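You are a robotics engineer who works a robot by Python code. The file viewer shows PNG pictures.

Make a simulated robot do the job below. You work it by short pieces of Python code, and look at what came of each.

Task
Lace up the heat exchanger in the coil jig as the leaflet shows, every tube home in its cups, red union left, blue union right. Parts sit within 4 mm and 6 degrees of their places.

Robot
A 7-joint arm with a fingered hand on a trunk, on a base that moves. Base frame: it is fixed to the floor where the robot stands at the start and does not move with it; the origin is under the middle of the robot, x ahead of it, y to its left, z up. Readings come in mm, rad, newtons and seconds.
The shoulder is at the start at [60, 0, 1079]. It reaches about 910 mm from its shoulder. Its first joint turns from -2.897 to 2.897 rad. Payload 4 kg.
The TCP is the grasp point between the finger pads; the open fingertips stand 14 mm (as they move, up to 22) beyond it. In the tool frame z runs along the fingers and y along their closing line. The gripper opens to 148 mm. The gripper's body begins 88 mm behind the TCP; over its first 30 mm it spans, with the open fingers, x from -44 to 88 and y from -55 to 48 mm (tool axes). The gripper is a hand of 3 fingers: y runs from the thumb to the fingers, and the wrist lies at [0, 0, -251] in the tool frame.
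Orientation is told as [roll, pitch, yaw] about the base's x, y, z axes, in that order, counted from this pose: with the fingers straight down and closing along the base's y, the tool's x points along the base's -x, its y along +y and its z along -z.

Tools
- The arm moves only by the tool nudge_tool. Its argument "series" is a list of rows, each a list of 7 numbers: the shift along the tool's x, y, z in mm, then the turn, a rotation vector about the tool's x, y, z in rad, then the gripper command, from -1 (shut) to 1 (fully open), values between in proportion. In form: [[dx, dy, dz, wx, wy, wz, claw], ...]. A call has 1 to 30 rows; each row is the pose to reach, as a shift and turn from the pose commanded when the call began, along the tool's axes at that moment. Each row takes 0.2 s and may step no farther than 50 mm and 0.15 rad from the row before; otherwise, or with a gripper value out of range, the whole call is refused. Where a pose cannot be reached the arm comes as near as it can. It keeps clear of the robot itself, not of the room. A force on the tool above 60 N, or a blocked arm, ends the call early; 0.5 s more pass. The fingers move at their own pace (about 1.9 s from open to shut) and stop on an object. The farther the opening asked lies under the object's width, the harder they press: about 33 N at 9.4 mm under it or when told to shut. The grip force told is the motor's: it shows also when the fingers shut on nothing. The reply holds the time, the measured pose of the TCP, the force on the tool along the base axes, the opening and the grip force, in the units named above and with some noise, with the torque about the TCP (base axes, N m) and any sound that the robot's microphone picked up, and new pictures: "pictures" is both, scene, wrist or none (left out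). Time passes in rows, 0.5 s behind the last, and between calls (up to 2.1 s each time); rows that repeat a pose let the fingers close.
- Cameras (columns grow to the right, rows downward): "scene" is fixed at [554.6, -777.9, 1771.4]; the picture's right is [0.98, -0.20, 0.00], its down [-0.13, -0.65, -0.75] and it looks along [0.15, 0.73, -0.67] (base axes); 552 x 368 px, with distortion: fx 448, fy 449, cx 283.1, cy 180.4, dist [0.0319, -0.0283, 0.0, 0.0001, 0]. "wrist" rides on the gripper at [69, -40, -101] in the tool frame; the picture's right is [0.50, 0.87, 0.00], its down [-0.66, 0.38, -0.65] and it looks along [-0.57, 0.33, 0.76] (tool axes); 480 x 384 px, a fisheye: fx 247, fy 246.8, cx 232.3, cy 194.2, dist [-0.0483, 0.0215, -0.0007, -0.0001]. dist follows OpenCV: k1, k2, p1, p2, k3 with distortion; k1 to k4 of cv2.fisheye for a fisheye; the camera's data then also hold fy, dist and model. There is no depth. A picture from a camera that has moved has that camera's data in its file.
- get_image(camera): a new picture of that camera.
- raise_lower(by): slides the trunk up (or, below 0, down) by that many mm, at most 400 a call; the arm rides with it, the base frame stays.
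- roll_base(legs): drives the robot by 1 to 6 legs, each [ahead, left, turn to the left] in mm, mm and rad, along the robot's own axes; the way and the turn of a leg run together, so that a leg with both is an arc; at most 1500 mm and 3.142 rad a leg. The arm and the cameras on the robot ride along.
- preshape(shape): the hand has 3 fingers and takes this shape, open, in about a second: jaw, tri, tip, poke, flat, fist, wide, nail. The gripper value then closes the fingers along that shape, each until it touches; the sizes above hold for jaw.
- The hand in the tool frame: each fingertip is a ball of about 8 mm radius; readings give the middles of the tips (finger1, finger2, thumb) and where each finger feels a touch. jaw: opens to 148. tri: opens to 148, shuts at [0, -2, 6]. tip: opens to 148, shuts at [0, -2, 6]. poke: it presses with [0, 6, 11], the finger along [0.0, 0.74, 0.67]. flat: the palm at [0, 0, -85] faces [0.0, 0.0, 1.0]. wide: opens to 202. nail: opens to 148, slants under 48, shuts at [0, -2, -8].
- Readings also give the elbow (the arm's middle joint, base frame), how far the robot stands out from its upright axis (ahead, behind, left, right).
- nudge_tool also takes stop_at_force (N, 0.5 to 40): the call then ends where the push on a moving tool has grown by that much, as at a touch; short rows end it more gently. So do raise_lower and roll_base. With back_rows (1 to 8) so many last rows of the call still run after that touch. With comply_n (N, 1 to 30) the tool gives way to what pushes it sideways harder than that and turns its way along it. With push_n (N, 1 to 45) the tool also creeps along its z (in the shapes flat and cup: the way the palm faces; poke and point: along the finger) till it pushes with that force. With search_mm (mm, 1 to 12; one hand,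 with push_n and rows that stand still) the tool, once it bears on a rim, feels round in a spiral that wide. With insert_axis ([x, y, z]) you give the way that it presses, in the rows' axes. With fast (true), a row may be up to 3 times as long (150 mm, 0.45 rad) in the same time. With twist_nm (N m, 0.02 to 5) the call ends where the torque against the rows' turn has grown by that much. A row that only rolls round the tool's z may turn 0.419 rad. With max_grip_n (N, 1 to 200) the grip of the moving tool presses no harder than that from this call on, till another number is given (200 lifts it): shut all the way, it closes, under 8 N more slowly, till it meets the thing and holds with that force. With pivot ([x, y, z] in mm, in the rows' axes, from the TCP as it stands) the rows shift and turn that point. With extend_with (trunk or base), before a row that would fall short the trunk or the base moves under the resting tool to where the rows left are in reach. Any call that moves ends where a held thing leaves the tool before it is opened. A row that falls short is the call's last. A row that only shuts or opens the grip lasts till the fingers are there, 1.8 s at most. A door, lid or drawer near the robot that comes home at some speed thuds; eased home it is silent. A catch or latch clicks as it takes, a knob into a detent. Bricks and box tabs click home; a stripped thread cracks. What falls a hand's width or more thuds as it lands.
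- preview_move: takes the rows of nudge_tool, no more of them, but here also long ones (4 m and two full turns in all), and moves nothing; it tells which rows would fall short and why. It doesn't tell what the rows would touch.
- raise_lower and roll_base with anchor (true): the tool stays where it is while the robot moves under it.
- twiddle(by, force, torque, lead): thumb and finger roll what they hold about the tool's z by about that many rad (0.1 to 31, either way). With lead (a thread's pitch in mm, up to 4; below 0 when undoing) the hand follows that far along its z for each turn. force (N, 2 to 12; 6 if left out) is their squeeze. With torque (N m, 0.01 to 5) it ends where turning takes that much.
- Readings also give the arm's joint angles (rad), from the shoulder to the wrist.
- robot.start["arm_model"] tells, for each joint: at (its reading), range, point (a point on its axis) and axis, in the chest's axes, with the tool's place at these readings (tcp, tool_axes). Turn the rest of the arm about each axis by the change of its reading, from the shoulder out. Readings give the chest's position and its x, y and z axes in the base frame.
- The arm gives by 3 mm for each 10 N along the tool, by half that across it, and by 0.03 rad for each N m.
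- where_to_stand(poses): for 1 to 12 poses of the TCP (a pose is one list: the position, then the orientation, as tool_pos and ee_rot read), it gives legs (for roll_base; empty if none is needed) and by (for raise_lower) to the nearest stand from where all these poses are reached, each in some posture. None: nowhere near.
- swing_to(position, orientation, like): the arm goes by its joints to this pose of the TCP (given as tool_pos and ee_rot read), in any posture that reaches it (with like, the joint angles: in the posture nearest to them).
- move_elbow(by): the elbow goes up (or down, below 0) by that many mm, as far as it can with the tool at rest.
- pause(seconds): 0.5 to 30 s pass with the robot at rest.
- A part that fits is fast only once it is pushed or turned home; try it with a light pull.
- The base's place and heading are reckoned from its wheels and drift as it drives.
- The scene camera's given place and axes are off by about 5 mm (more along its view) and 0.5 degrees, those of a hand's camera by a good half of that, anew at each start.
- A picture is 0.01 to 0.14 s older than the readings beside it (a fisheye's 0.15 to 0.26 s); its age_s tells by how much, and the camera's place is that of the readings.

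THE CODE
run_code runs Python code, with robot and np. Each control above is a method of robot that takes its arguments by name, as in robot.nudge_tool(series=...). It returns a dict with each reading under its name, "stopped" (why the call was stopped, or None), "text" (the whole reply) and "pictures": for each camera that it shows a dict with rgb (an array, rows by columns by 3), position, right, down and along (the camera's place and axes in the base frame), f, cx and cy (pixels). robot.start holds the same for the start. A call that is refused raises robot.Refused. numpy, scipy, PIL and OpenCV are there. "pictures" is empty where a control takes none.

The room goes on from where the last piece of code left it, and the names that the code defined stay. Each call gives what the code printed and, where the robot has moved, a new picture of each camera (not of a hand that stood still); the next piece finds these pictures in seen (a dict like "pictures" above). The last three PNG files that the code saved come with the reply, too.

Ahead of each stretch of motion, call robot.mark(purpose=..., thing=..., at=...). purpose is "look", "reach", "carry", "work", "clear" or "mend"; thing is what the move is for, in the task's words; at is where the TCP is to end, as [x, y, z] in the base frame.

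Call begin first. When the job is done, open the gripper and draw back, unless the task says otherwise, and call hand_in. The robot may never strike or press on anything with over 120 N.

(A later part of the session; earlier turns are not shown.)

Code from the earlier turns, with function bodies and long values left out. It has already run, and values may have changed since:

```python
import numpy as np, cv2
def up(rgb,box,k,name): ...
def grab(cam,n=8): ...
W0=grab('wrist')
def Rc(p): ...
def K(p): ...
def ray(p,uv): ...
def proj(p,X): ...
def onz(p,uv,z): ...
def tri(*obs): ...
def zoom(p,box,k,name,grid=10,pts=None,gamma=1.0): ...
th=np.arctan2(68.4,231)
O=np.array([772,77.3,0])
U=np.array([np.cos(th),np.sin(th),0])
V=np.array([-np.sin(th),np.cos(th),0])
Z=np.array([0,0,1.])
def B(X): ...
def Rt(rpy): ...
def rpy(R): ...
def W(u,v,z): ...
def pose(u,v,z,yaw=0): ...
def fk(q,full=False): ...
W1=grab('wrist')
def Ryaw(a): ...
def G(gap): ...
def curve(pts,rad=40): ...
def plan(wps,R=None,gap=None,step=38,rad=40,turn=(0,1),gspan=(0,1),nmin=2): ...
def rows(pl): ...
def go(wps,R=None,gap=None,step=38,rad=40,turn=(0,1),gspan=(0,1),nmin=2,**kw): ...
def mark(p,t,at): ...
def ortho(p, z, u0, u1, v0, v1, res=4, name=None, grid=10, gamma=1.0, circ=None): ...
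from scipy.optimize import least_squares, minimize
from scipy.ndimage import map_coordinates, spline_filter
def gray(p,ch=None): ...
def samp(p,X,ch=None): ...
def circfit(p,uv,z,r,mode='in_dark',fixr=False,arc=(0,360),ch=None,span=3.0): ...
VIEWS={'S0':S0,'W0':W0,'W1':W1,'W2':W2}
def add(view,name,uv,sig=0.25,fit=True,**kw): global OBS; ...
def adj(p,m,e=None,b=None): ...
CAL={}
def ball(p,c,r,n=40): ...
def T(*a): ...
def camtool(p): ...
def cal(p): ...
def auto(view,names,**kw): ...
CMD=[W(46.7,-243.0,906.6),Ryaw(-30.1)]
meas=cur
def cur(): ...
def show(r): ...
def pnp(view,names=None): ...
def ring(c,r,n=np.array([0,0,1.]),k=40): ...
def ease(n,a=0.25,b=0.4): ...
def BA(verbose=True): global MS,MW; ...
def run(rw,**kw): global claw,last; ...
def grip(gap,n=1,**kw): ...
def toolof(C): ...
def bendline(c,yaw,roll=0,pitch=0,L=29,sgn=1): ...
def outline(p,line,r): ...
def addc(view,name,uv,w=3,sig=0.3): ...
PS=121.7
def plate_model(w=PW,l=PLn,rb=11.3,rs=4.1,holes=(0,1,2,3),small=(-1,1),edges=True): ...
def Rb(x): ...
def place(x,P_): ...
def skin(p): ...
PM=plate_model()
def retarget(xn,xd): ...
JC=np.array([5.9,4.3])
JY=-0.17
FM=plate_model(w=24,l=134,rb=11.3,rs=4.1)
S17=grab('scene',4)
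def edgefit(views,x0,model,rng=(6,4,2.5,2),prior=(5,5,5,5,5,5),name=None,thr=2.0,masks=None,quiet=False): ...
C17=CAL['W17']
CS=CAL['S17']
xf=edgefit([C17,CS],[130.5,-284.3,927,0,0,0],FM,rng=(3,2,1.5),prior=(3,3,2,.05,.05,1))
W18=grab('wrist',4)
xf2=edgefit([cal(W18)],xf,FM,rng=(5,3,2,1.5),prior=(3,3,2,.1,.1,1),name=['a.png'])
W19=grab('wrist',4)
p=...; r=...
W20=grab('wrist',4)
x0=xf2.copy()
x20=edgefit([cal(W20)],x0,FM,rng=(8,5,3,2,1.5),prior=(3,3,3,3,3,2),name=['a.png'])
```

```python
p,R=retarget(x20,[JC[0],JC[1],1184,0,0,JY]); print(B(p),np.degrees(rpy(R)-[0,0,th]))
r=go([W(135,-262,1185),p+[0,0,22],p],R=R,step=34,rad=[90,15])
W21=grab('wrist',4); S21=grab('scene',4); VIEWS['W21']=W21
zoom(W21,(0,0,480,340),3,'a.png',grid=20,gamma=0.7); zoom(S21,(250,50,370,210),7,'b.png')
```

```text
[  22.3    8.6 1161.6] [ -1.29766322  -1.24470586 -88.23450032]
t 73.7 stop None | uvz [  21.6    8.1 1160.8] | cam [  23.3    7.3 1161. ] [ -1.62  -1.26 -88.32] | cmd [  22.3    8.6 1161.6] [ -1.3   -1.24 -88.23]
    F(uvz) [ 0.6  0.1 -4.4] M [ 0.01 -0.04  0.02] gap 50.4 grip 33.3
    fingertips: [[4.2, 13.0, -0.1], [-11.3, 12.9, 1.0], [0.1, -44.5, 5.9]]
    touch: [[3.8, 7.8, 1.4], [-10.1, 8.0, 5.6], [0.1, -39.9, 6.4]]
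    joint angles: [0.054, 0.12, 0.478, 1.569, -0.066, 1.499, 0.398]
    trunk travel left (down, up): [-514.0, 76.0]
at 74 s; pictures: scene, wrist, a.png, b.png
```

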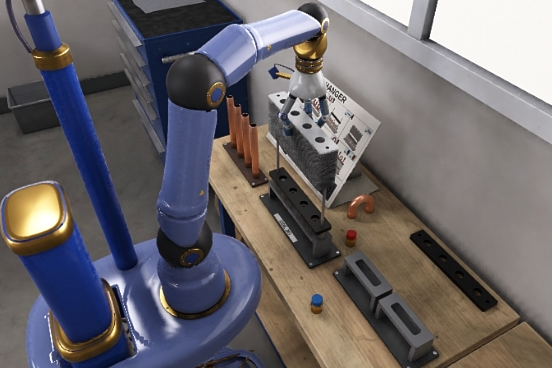

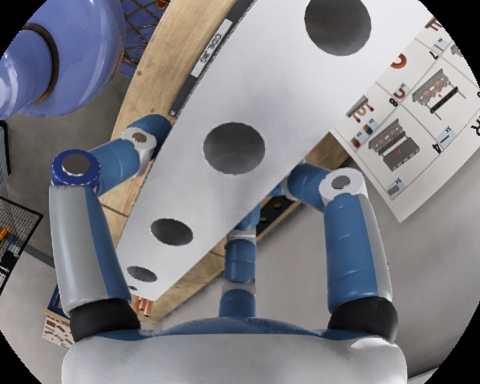

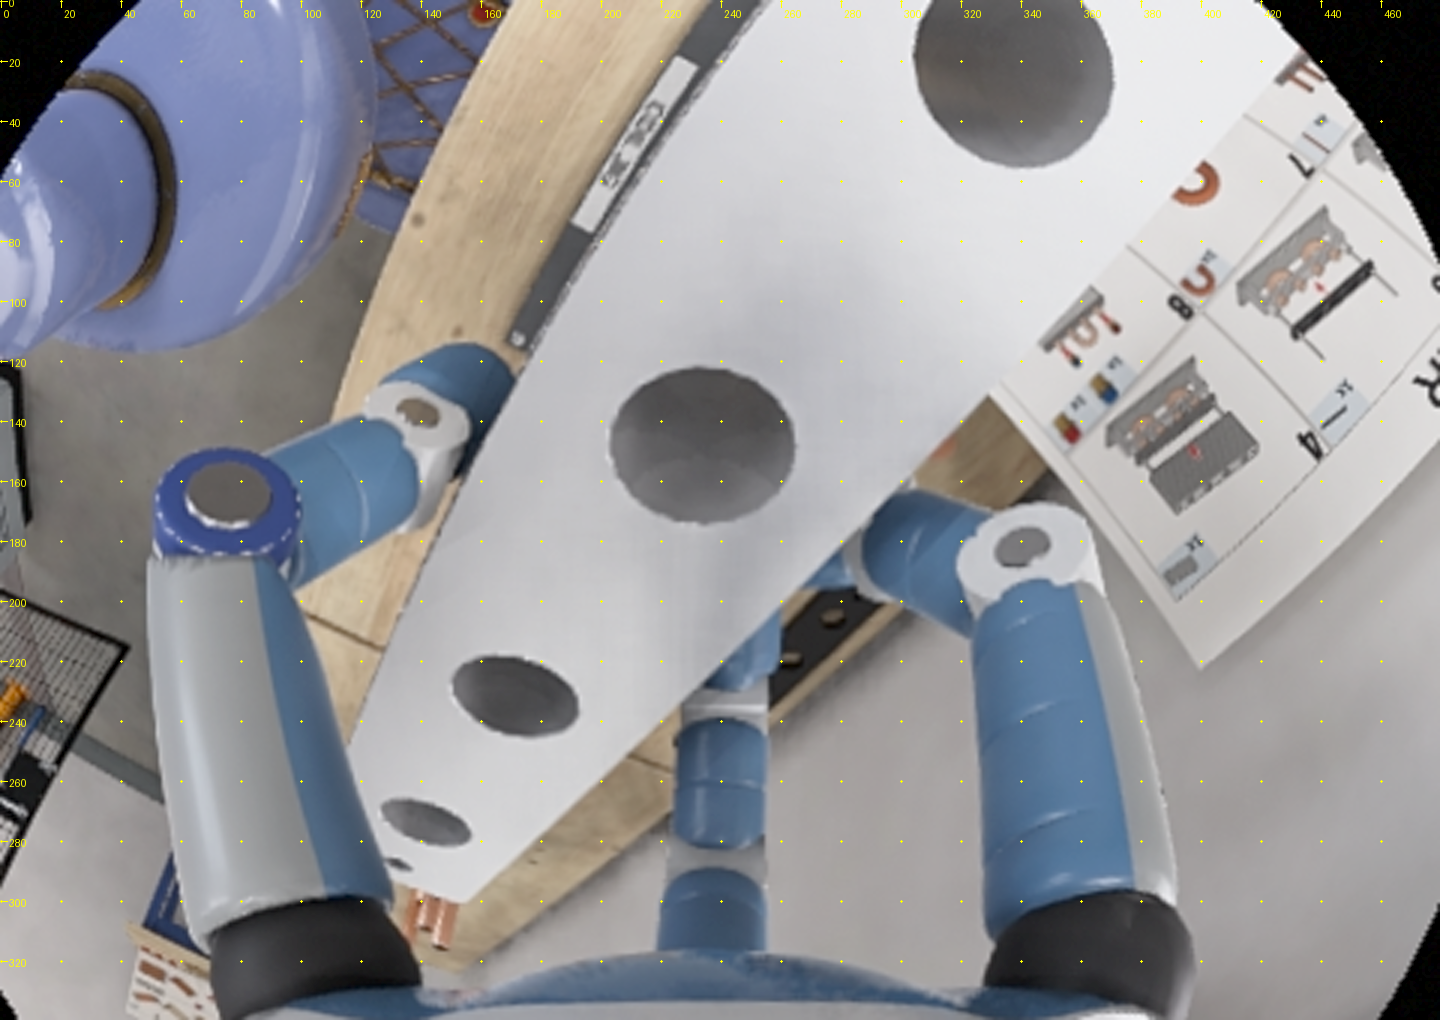

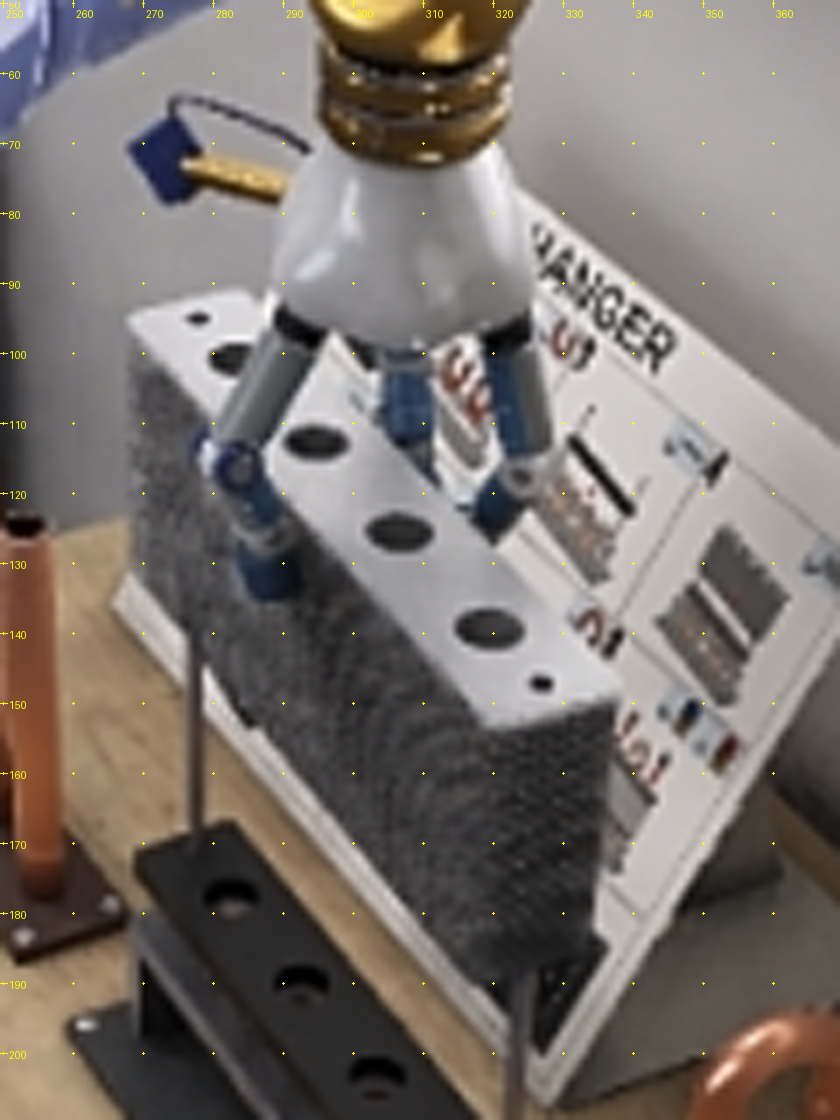

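```python
for n,uv in zip(['lFR','lBR','lFL','lBL'],[(189.7,74),(196.3,77.3),(224.7,18.3),(232,21.7)]):
    if n in('lFR','lFL'): addc('W21',n,uv,w=2)
auto('W21',['knot1','jFR']); 
add('W21','leafTR',(400,222),.5,False); add('W14','leafTR',(427,255.7),.5,False); add('W1','leafTR',(267.8,282.7),.5,False); add('S0','leafTR',(380.7,122.5),.5,False)
BA(['qL','qR','g1','leafTR','rodL','rodR','colL','colR'])
C21=CAL['W21']; CS=adj(S21,MS); print(B(toolof(C21)[0]),np.degrees(rpy(toolof(C21)[1])-[0,0,th]))
x21=edgefit([C21],[6,4,1183,2,0,0],FM,rng=(8,5,3,2,1.5),prior=(3,3,3,3,3,2),name=['a.png'])
x21s=edgefit([CS],x21,FM,rng=(3,2,1.5),prior=(3,3,3,3,3,2))
def boxpts(H=108,w=24,l=134):
    y=np.arange(-l,l+.1,6.); z=np.arange(-H,0.1,6.); x=np.arange(-w,w+.1,6.)
    return np.r_[np.c_[-w+0*y,y,-H+0*y],np.c_[-w+0*z,l+0*z,z],np.c_[w+0*z,-l+0*z,z],np.c_[-w+0*z,-l+0*z,z],np.c_[x,-l+0*x,-H+0*x]]
zoom(S21,(255,80,350,200),9,'b.png',pts=np.r_[proj(CS,place(x21,boxpts())),proj(CS,place(x21,FM[0][::2]))],gamma=0.7)
zoom(S17,(345,205,465,335),8,'c.png',pts=np.r_[proj(CAL['S17'],place(xf,boxpts())),proj(CAL['S17'],place(xf,FM[0][::2]))],gamma=0.7)
print(B(place(x21,np.array([[0,PS,-108],[0,-PS,-108]]))))
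```

```text
W21 knot1 [138.77  72.95] d [0.3 0. ] r 4.8 q 4.8
W21 jFR [172.19 112.59] d [0.7 0. ] r 4.3 q 6.8
wrist [-0.01  1.36  0.92] [-0.1  -0.1   0.11] sd [0.26 1.18 1.26] [0.1  0.08 0.09] scene [ 1.1 -0.5 -6.4] [ 0.38  0.12 -0.02]
view shifts {'W7': [0.2, 0.8, -0.2], 'W8': [-0.1, -0.0, 0.1], 'W9': [-0.3, -0.1, 0.1], 'W10': [0.1, -0.5, -0.2], 'W11': [0.2, -1.1, -1.0], 'W14': [-0.4, 0.3, 0.7], 'W17': [0.2, 0.4, -0.4], 'W21': [-0.4, -0.1, -0.1]}
colL [  6.5 125.8 915.3] [0.8 0.8 1.7] W1:0.4 W6:0.1 S0:0.2 W9:0.0 W7:0.1
colR [   5.3 -117.3  915.4] [0.7 0.4 1.6] S0:0.1 W1:0.3 W2:0.1 W3:0.0 W4:0.0 W5:0.1 W6:0.1 W9:0.2 W7:0.3
g1 [ 130.8 -192.7  925.8] [0.8 0.8 2. ] S17:0.5 W17:0.1
leafTR [ 268.2   16.5 1081.9] [1.7 0.8 1.8] W21:0.2 W14:0.1 W1:0.9 S0:0.5
qL [ 290.7 -197.   817.9] [2.9 1.  6.1] S17:1.5 W17:0.1
qR [ 286.5 -442.6  826.7] [1.2 0.9 2. ] W1:0.2 W2:0.4 S17:0.2 W17:0.1
rodL [   5.7  124.9 1062.4] [1.5 2.6 1.8] S0:0.3 W0:0.5 W9:0.2
rodR [   6.1 -117.  1061.6] [1.  0.7 1.6] S0:0.4 W0:0.5 W1:0.3 W6:0.1
[  22.8    7.2 1160.9] [ -1.67815179  -1.27189089 -88.33245024]
pose [   6.59    4.42 1181.99    0.36    0.21   -1.48] n [234] med 0.24 sd [0.05 0.09 0.12 0.08 0.37 0.05]
pose [   5.81    4.15 1181.35    0.26   -1.88   -1.56] n [311] med 0.26 sd [1.29 2.11 1.66 0.22 0.91 0.21]
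[[   9.4  126.8 1074.7]
 [   3.1 -116.6 1073.2]]
at 74 s; pictures: a.png, b.png, c.png
```

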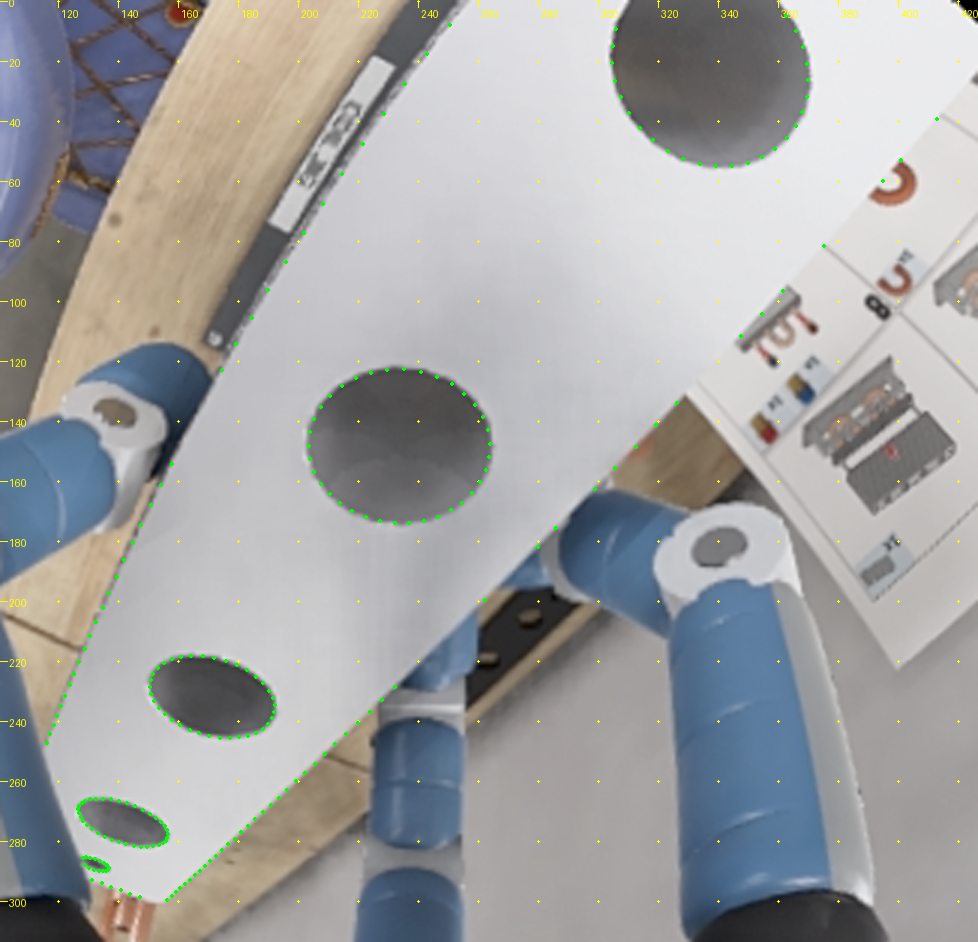

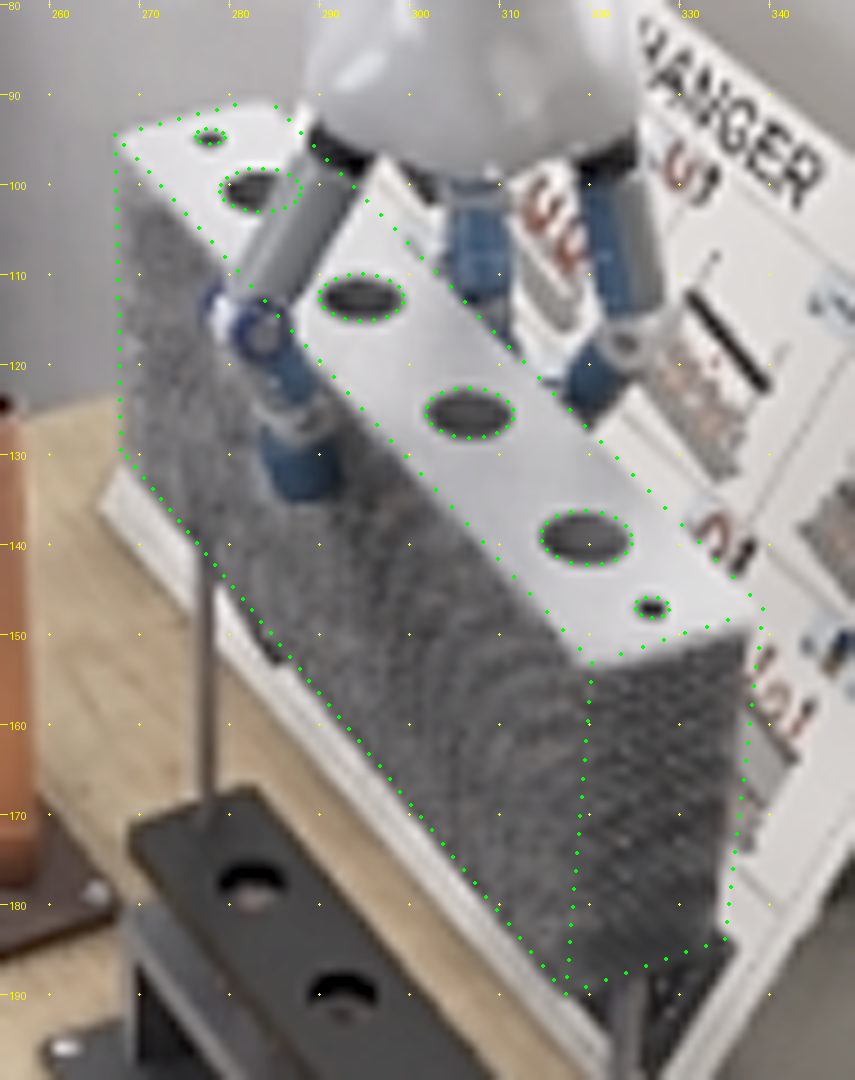

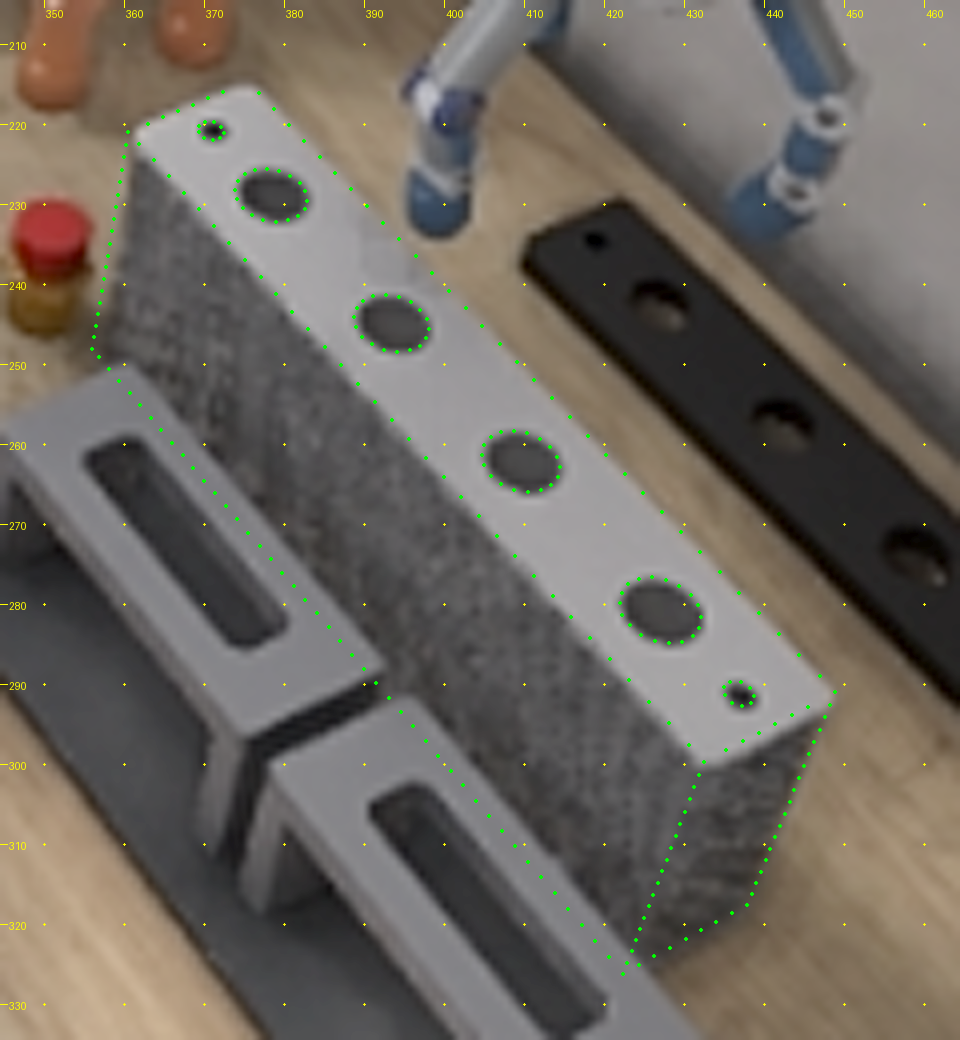

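```python
p,R=retarget(x21,[JC[0],JC[1],1176,0,0,-0.25]); print(B(p),np.degrees(rpy(R)-[0,0,th]))
r=go([p,p+[0,0,-35]],R=R,step=6,rad=3,turn=(0,.14),stop_at_force=4)
W22=grab('wrist',4); S22=grab('scene',4)
x0=np.array([6,4.3,meas()[0][2]+21,0,0,-.25])
x22=edgefit([cal(W22)],x0,FM,rng=(8,5,3,2,1.5),prior=(3,3,3,3,3,2))
zoom(S22,(250,70,370,230),7,'b.png')
```

```text
[  21.6    8.6 1155.7] [ -1.11120247  -1.61183264 -87.01184273]
t 76.4 stop None | uvz [  21.8    9.5 1120.1] | cam [  21.4    8.  1120.1] [ -0.96  -1.3  -87.16] | cmd [  21.6    8.6 1120.7] [ -1.11  -1.61 -87.01]
    F(uvz) [ 1.7  0.1 -5.3] M [-0.01 -0.16 -0.01] gap 50.5 grip 33.0
    fingertips: [[4.2, 13.0, -0.1], [-11.3, 12.9, 1.0], [0.1, -44.5, 5.9]]
    touch: [[3.9, 9.0, 1.7], [-10.1, 8.2, 5.1], [-0.9, -39.2, 5.8]]
    joint angles: [0.054, 0.117, 0.475, 1.696, -0.073, 1.365, 0.386]
    trunk travel left (down, up): [-514.0, 76.0]
pose [   5.03    4.99 1140.93    0.09   -0.69   -0.28] n [235] med 0.22 sd [0.05 0.09 0.12 0.08 0.38 0.05]
at 76 s; pictures: scene, wrist, b.png
```

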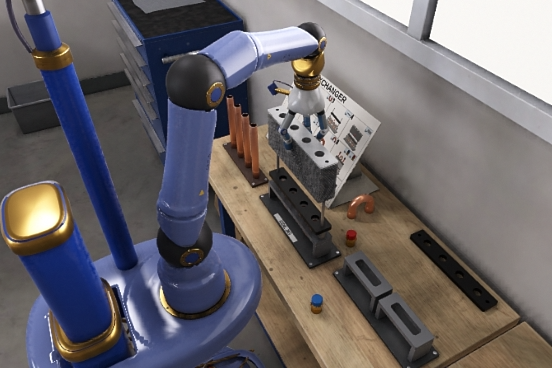

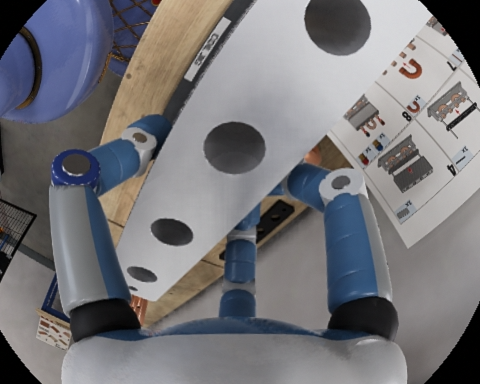

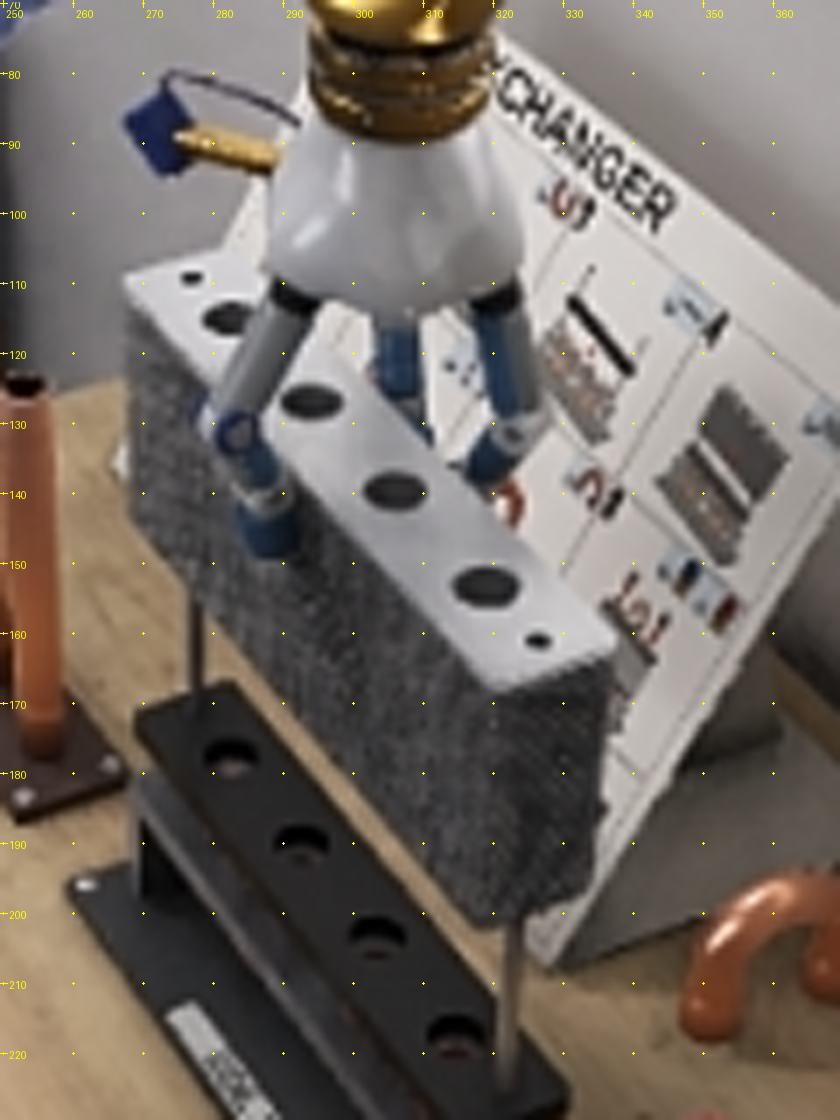

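```python
p=CMD[0]+0.5*U-0.3*V; p[2]=1011
r=go([p],step=12,stop_at_force=9)
W23=grab('wrist',4); S23=grab('scene',4)
x0=np.array([6,4.3,meas()[0][2]+21,0,0,-.25])
x23=edgefit([cal(W23)],x0,FM,rng=(8,5,3,2,1.5),prior=(3,3,3,3,3,2))
zoom(S23,(250,100,370,260),7,'b.png')
```

```text
t 81.5 stop stopped in row 13: the force on the tool changed by as much as was asked; the commanded pose now lies on the row's line, as far along as the tool got | uvz [  22.2    8.  1018.4] | cam [  22.3    6.7 1018.5] [ -1.08  -1.43 -87.16] | cmd [  22.1    8.4 1018.5] [ -1.11  -1.61 -87.01]
    F(uvz) [ 0.4 -0.2 -2.1] M [ 0.01 -0.11 -0.02] gap 50.8 grip 33.5
    fingertips: [[4.1, 13.8, 1.6], [-11.3, 12.9, 1.0], [0.6, -44.3, 4.8]]
    touch: [[4.5, 9.1, 2.9], [-10.3, 7.5, 5.1], [0.5, -40.1, 5.5]]
    joint angles: [0.091, 0.213, 0.529, 1.92, -0.141, 1.07, 0.45]
    trunk travel left (down, up): [-515.0, 75.0]
    stopped in row 13: the force on the tool changed by as much as was asked; the commanded pose now lies on the row's line, as far along as the tool got
pose [   6.1     3.91 1039.47    0.11   -0.49   -0.32] n [239] med 0.23 sd [0.05 0.1  0.12 0.08 0.38 0.05]
at 82 s; pictures: scene, wrist, b.png
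```

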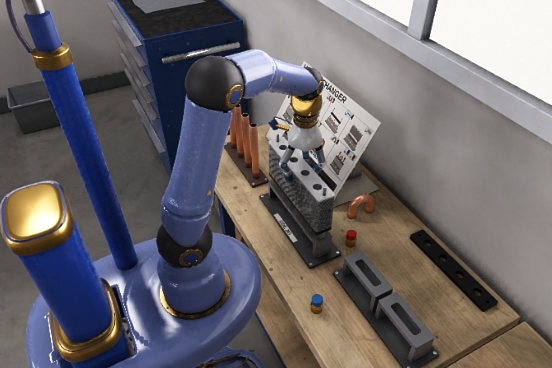

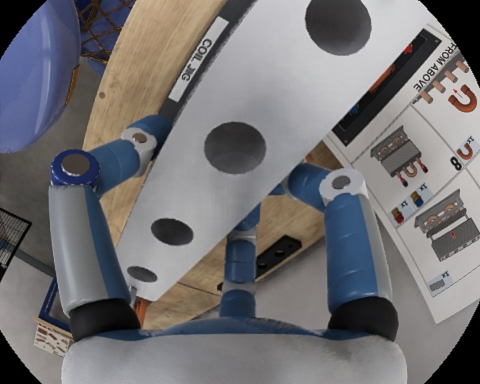

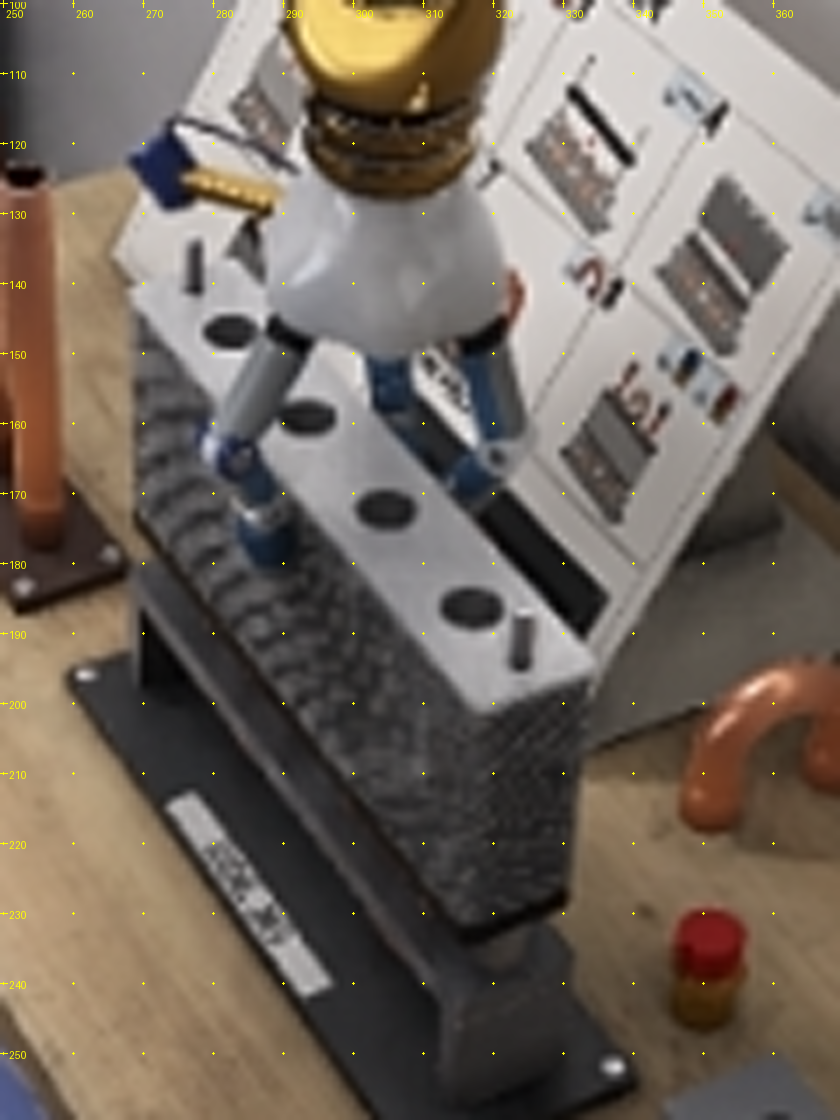

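```python
zoom(W0,(0,100,120,384),4,'a.png',grid=20,gamma=0.6)
zoom(W1,(330,150,480,384),4,'b.png',grid=20,gamma=0.6)
zoom(W0,(250,140,480,384),4,'c.png',grid=20,gamma=0.5)
for uv in [(431,17),(340,129),(243,226),(203,265),(141,323)]: print(B(onz(CAL['W17'],uv,819.5)))
```

```text
[334.6  -7.9 819.5]
[ 336.8 -194.1  819.5]
[ 330.1 -383.3  819.5]
[ 328.6 -508.7  819.5]
[ 325.2 -971.7  819.5]
at 82 s; pictures: a.png, b.png, c.png
```

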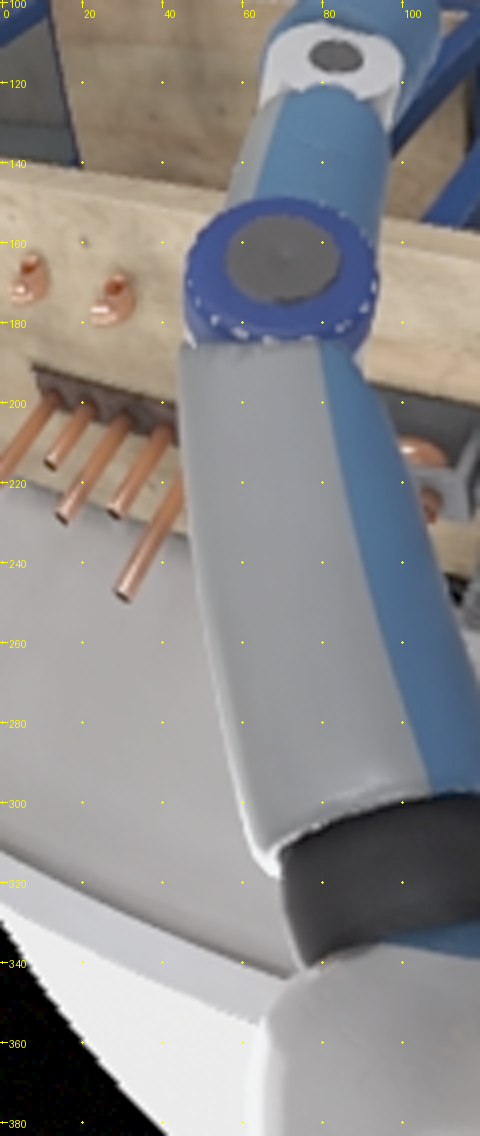

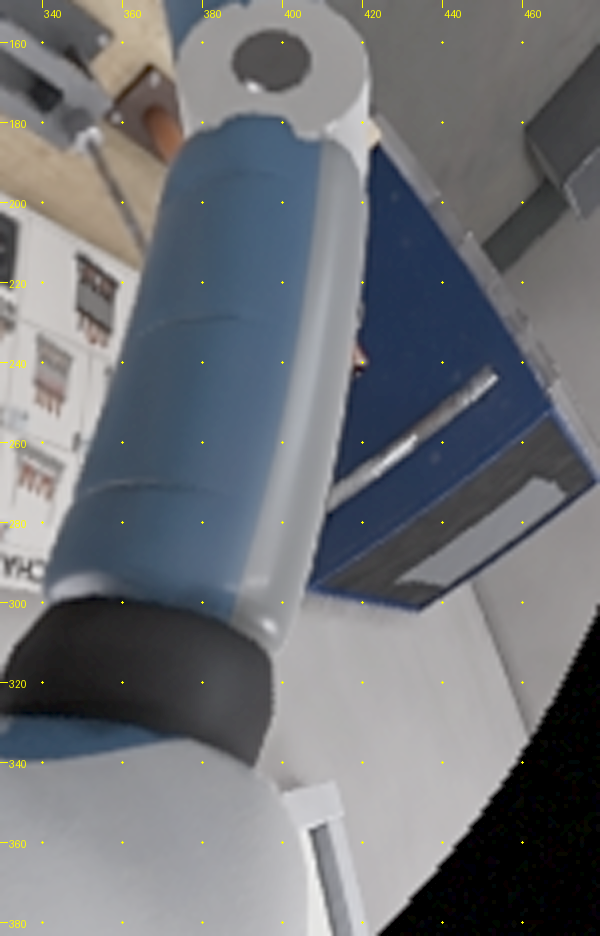

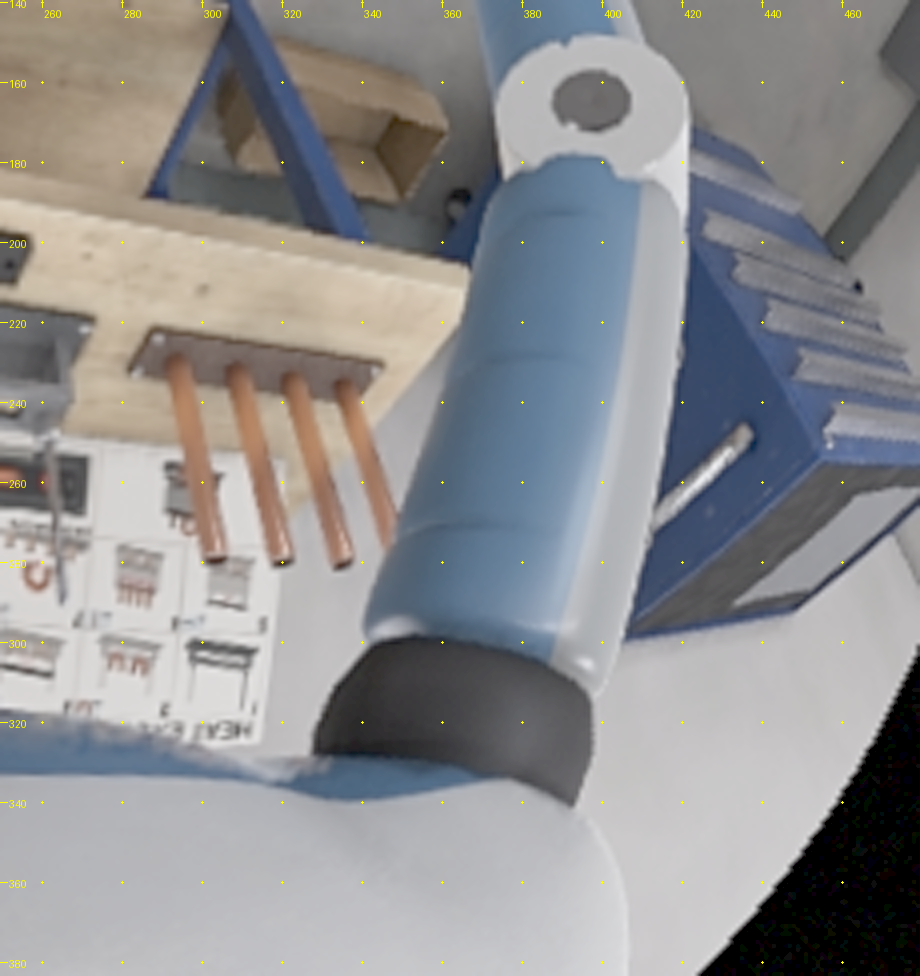

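```python
for uv in [(293,183),(316,187.5),(338,191.5),(355,195),(8,130.5)]: print('skirting',B(onz(CAL['W0'],uv,0)))
def lineV(*obs):
    A=[];b=[]
    for p,uv in obs:
        d=ray(p,uv); c=B(p['position']); du,dz=d@U,d[2]; n=np.array([dz,-du]); n/=np.linalg.norm(n); A.append(n); b.append(n@[c[0],c[2]])
    return np.linalg.lstsq(np.array(A),np.array(b),rcond=None)[0].round(0)
print('sill low',lineV((CAL['S0'],(326,0)),(CAL['S0'],(551,142)),(CAL['W0'],(0,312)),(CAL['W0'],(70,343.5)),(CAL['W1'],(400,347))))
print('sill up',lineV((CAL['S0'],(430,39)),(CAL['S0'],(551,111)),(CAL['W0'],(5,332)),(CAL['W0'],(64,355.5)),(CAL['W1'],(403,357))))
print(B(onz(CAL['S17'],(418.9,234.6),831)),B(onz(CAL['S17'],(487,301.2),831)),B(onz(CAL['W17'],(308.8,107.5),831)),B(onz(CAL['W17'],(197.3,241.3),831)))
print(B(onz(cal(W18),(386.3,112.3),831)),B(onz(cal(W18),(263.7,242.5),831)))
ortho(CAL['W17'],831,240,350,-480,-160,3,'a.png',gamma=0.6)
```

```text
skirting [371.5 569.4   0. ]
skirting [367.4 762.7   0. ]
skirting [358.7 965.4   0. ]
skirting [ 354.3 1141.8    0. ]
skirting [  324.  -1843.9     0. ]
sill low [ 329. 1268.]
sill up [ 317. 1327.]
[ 281.8 -200.2  831. ] [ 282.9 -443.7  831. ] [ 284.4 -195.4  831. ] [ 284.5 -437.4  831. ]
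[ 281.2 -199.1  831. ] [ 282.3 -437.9  831. ]
at 82 s; pictures: a.png
```

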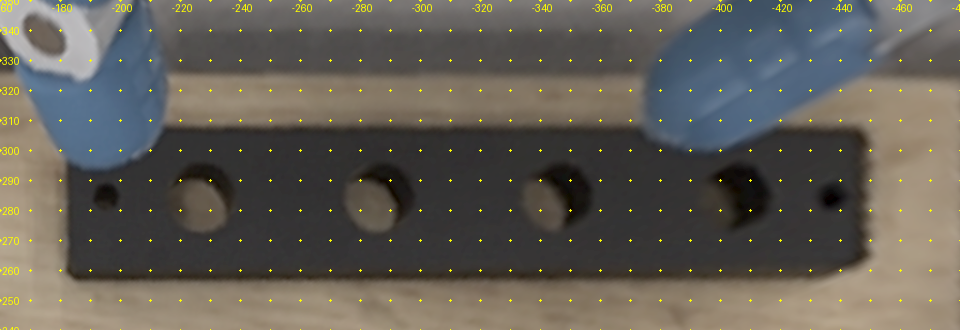

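```python
def wall(p,u,v0=-700,v1=0,z0=860,z1=1200,res=.5):
    vs=np.arange(v1,v0,-1/res); zs=np.arange(z1,z0,-1/res); X=O+u*U+vs[None,:,None]*V+zs[:,None,None]*Z
    uv=proj(p,X).astype(np.float32); a=p['rgb'].astype(np.float32); im=cv2.remap(a,uv[...,0],uv[...,1],cv2.INTER_LINEAR)
    g=im.mean(2); sat=im.max(2)-im.min(2); gr=np.hypot(cv2.Sobel(g,cv2.CV_32F,1,0),cv2.Sobel(g,cv2.CV_32F,0,1))/8
    m=(sat<18)&(g>70)&(g<200)&(gr<2.5)
    if p['model']=='fisheye': m&=(uv[...,1]<312)&(np.hypot(uv[...,0]-232,uv[...,1]-194)<240)
    m=cv2.erode(m.astype(np.uint8),np.ones((9,9),np.uint8)).astype(np.float32)
    L=np.log(g+1); bl=lambda s: cv2.GaussianBlur(L*m,(0,0),s)/(cv2.GaussianBlur(m,(0,0),s)+1e-6)
    return (bl(2)-bl(8))*m,m
for a,b,n in [(CAL['W17'],CAL['S0'],'17-S'),(cal(W18),CAL['S0'],'18-S'),(CAL['W17'],CAL['W1'],'17-1'),(CAL['W2'],CAL['W17'],'2-17'),(CAL['W2'],CAL['S0'],'2-S')]:
    out=[]
    for u in range(330,441,10):
        A,ma=wall(a,u); Bb,mb=wall(b,u); m=ma*mb>0
        out.append(round(float(np.corrcoef(A[m],Bb[m])[0,1]),2))
    print(n,out)
```

```text
17-S [0.36, 0.36, 0.31, 0.11, 0.13, 0.25, 0.27, 0.23, 0.1, -0.13, -0.29, -0.25]
18-S [0.28, 0.11, 0.11, 0.38, 0.35, 0.33, 0.24, 0.14, 0.23, 0.38, 0.31, 0.08]
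17-1 [0.15, 0.12, 0.29, 0.21, 0.17, 0.2, 0.2, 0.11, -0.02, -0.16, -0.18, -0.22]
2-17 [0.31, 0.25, 0.24, 0.2, 0.07, 0.04, 0.15, 0.25, 0.28, 0.08, 0.18, 0.08]
2-S [0.37, 0.47, 0.37, 0.47, 0.6, 0.57, 0.4, 0.22, 0.1, 0.07, 0.2, 0.44]
at 82 s; pictures: none, as the robot has not moved
```

```python
mark('clear','fin pack',W(22,8,1085))
grip(88,max_grip_n=40)
pl=plan([W(22,8,1090),W(130,-130,1085),W(245,-320,935),W(270,-320,895),W(270,-320,866)],R=Ryaw(-29.8),gap=88,step=42,rad=[25,80,40,15],turn=(0.15,0.8))
print(len(pl)); t=robot.preview_move(series=rows(pl+[(W(270,-320,830),pl[-1][1],pl[-1][2])]))['text']; print(t)
if 'every row is in reach' in t:
    mark('reach','upper end plate',W(270,-320,834))
    run(rows(pl))
    W24=grab('wrist',4); S24=grab('scene',4); VIEWS['W24']=W24
    zoom(W24,(0,0,480,340),3,'a.png',grid=20,gamma=0.7)
```

```text
t 83.6 stop None | uvz [  19.5    7.7 1019.7] | cam [  21.1    7.3 1018.7] [ -1.27  -1.42 -87.18] | cmd [  22.1    8.4 1018.5] [ -1.11  -1.61 -87.01]
    F(uvz) [ 0.5  0.  -0.3] M [ 0.04 -0.    0.02] gap 88.3 grip 0.1
    mean force: [0.81, 0.34, 0.02]
    fingertips: [[44.8, 26.7, 6.5], [-45.0, 25.3, 5.7], [0.4, -51.5, 6.5]]
    joint angles: [0.093, 0.211, 0.529, 1.922, -0.14, 1.07, 0.45]
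    trunk travel left (down, up): [-515.0, 75.0]
20
every row is in reach
fingertips at the last pose, as now bent (base frame): [[1083.0, -119.0, 823.0], [1170.0, -140.0, 823.0], [1108.0, -205.0, 823.0]]
t 88.0 stop None | uvz [ 268.4 -321.8  865.9] | cam [ 268.3 -322.6  866.1] [ -0.35   0.09 -29.84] | cmd [ 270. -320.  866.] [  0.    0.  -29.8]
    F(uvz) [ 0.3 -0.4  0.7] M [ 0.04 -0.02  0.03] gap 88.0 grip 0.2
    fingertips: [[44.8, 26.7, 6.5], [-45.0, 25.3, 5.7], [0.4, -51.5, 6.5]]
    joint angles: [0.452, 1.169, 0.421, 0.759, -0.408, 1.272, -1.201]
    trunk travel left (down, up): [-515.0, 75.0]
at 88 s; pictures: scene, wrist, a.png
```

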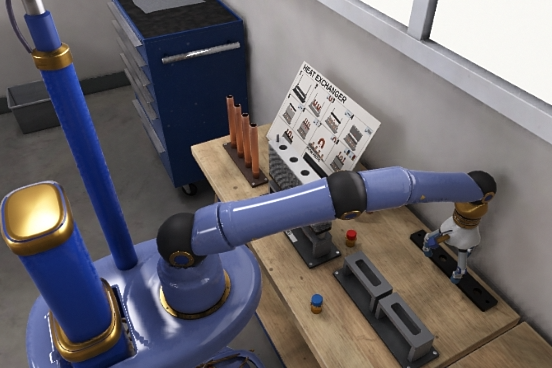

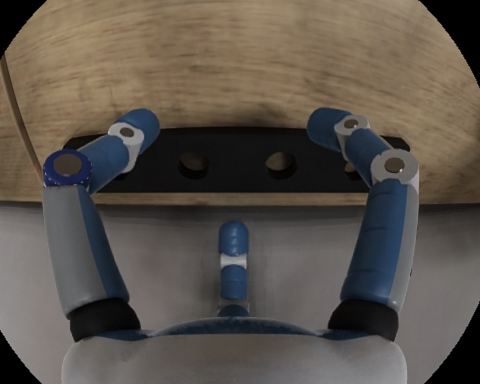

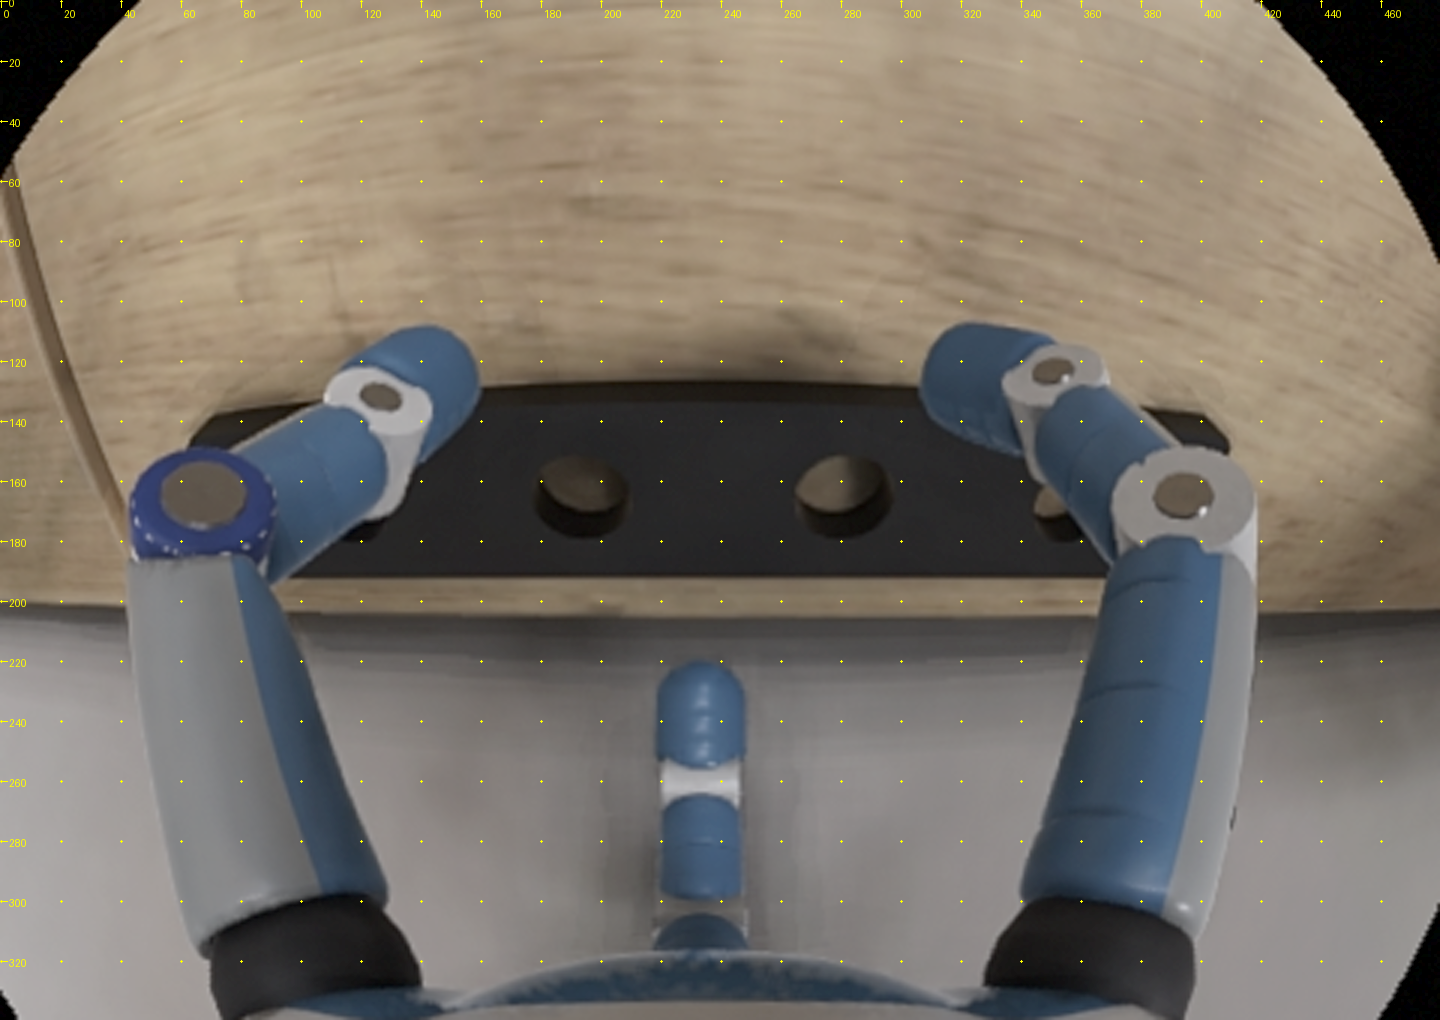

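```python
C24=cal(W24)
ortho(C24,830,240,340,-470,-170,4,'a.png',gamma=0.45)
mk=lambda uv,K_: (K_!='e-1')&(K_!='n1')&(K_!='n-1')
x24=edgefit([C24],[282,-320,830,0,0,0],PM,rng=(5,3,2,1.5),prior=(5,5,3,.2,.2,2),name=['b.png'],masks=[mk],thr=1.0)
```

```text
pose [ 283.26 -319.76  829.78    0.1     0.01    0.36] n [163] med 0.24 sd [0.29 0.16 0.38 0.17 0.19 0.15]
at 88 s; pictures: a.png, b.png
```

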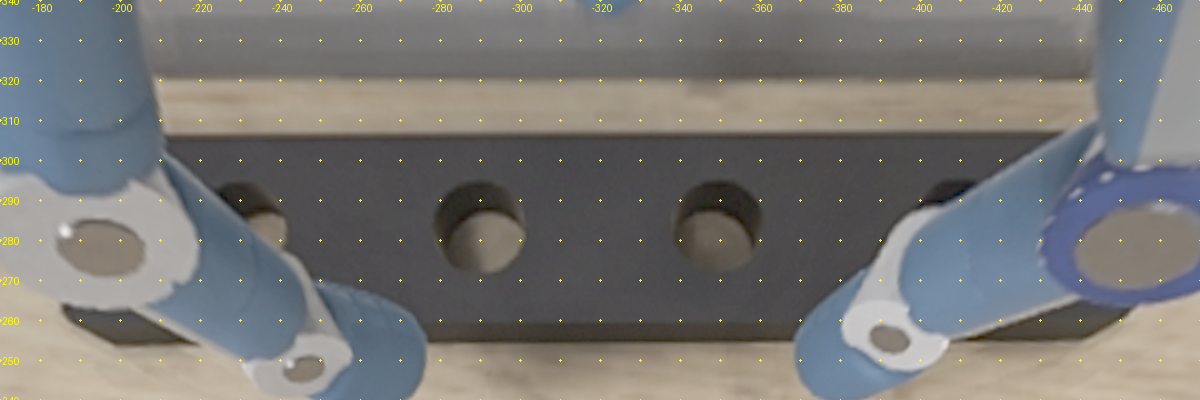

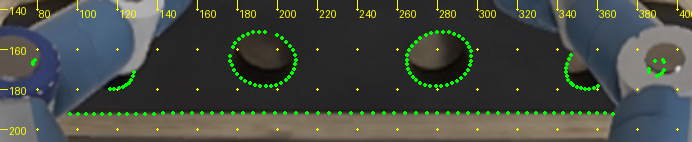

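```python
p=CMD[0]+3.0*U+2.8*V; p1=p.copy(); p1[2]=852; p[2]=828
r=go([p1,p],R=Rt([0.004,0,th+np.radians(-29.7)]),step=8,rad=6,stop_at_force=3)
print(meas()[0][2])
if r['stopped'] and 831<meas()[0][2]<838:
    r=run([[0,0,1.5,0,0,0,G(80)]]+[[0,0,1.5,0,0,0,-1]]*5,max_grip_n=20)
W25=grab('wrist',4)
zoom(W25,(0,60,480,340),3,'a.png',grid=20,gamma=0.6)
```

```text
t 90.1 stop stopped in row 6: the force on the tool changed by as much as was asked; the commanded pose now lies on the row's line, as far along as the tool got | uvz [ 271.3 -319.1  834.5] | cam [ 271.4 -319.3  834.9] [  0.28   0.05 -29.87] | cmd [ 273.  -317.2  834.9] [  0.19   0.   -29.72]
    F(uvz) [-0.8  0.   1.6] M [-0.01 -0.03 -0.02] gap 87.9 grip 0.0
    fingertips: [[44.8, 26.7, 6.5], [-45.0, 25.3, 5.7], [0.4, -51.5, 6.5]]
    touch: [[47.3, 25.2, 14.6], [-46.8, 25.0, 14.9], -]
    joint angles: [0.445, 1.222, 0.414, 0.747, -0.407, 1.229, -1.201]
    trunk travel left (down, up): [-514.0, 76.0]
    stopped in row 6: the force on the tool changed by as much as was asked; the commanded pose now lies on the row's line, as far along as the tool got
834.9331172969323
t 91.9 stop None | uvz [ 271.4 -318.2  835. ] | cam [ 270.8 -317.7  835.3] [  0.39  -0.05 -29.71] | cmd [ 273.  -317.2  833.4] [  0.19   0.   -29.72]
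    F(uvz) [-1.6  1.1  2.6] M [ 0.05 -0.12  0.07] gap 54.3 grip 20.0
    mean force: [-0.58, -0.35, 1.5]
    fingertips: [[24.2, 9.1, 3.8], [-35.8, 21.1, 5.9], [0.3, -29.3, 3.7]]
    touch: [[18.6, 12.7, 4.1], [-32.7, 19.4, 6.1], [-4.1, -27.0, 3.6]]
    joint angles: [0.449, 1.216, 0.415, 0.761, -0.407, 1.218, -1.201]
    trunk travel left (down, up): [-514.0, 76.0]
at 92 s; pictures: scene, wrist, a.png
```

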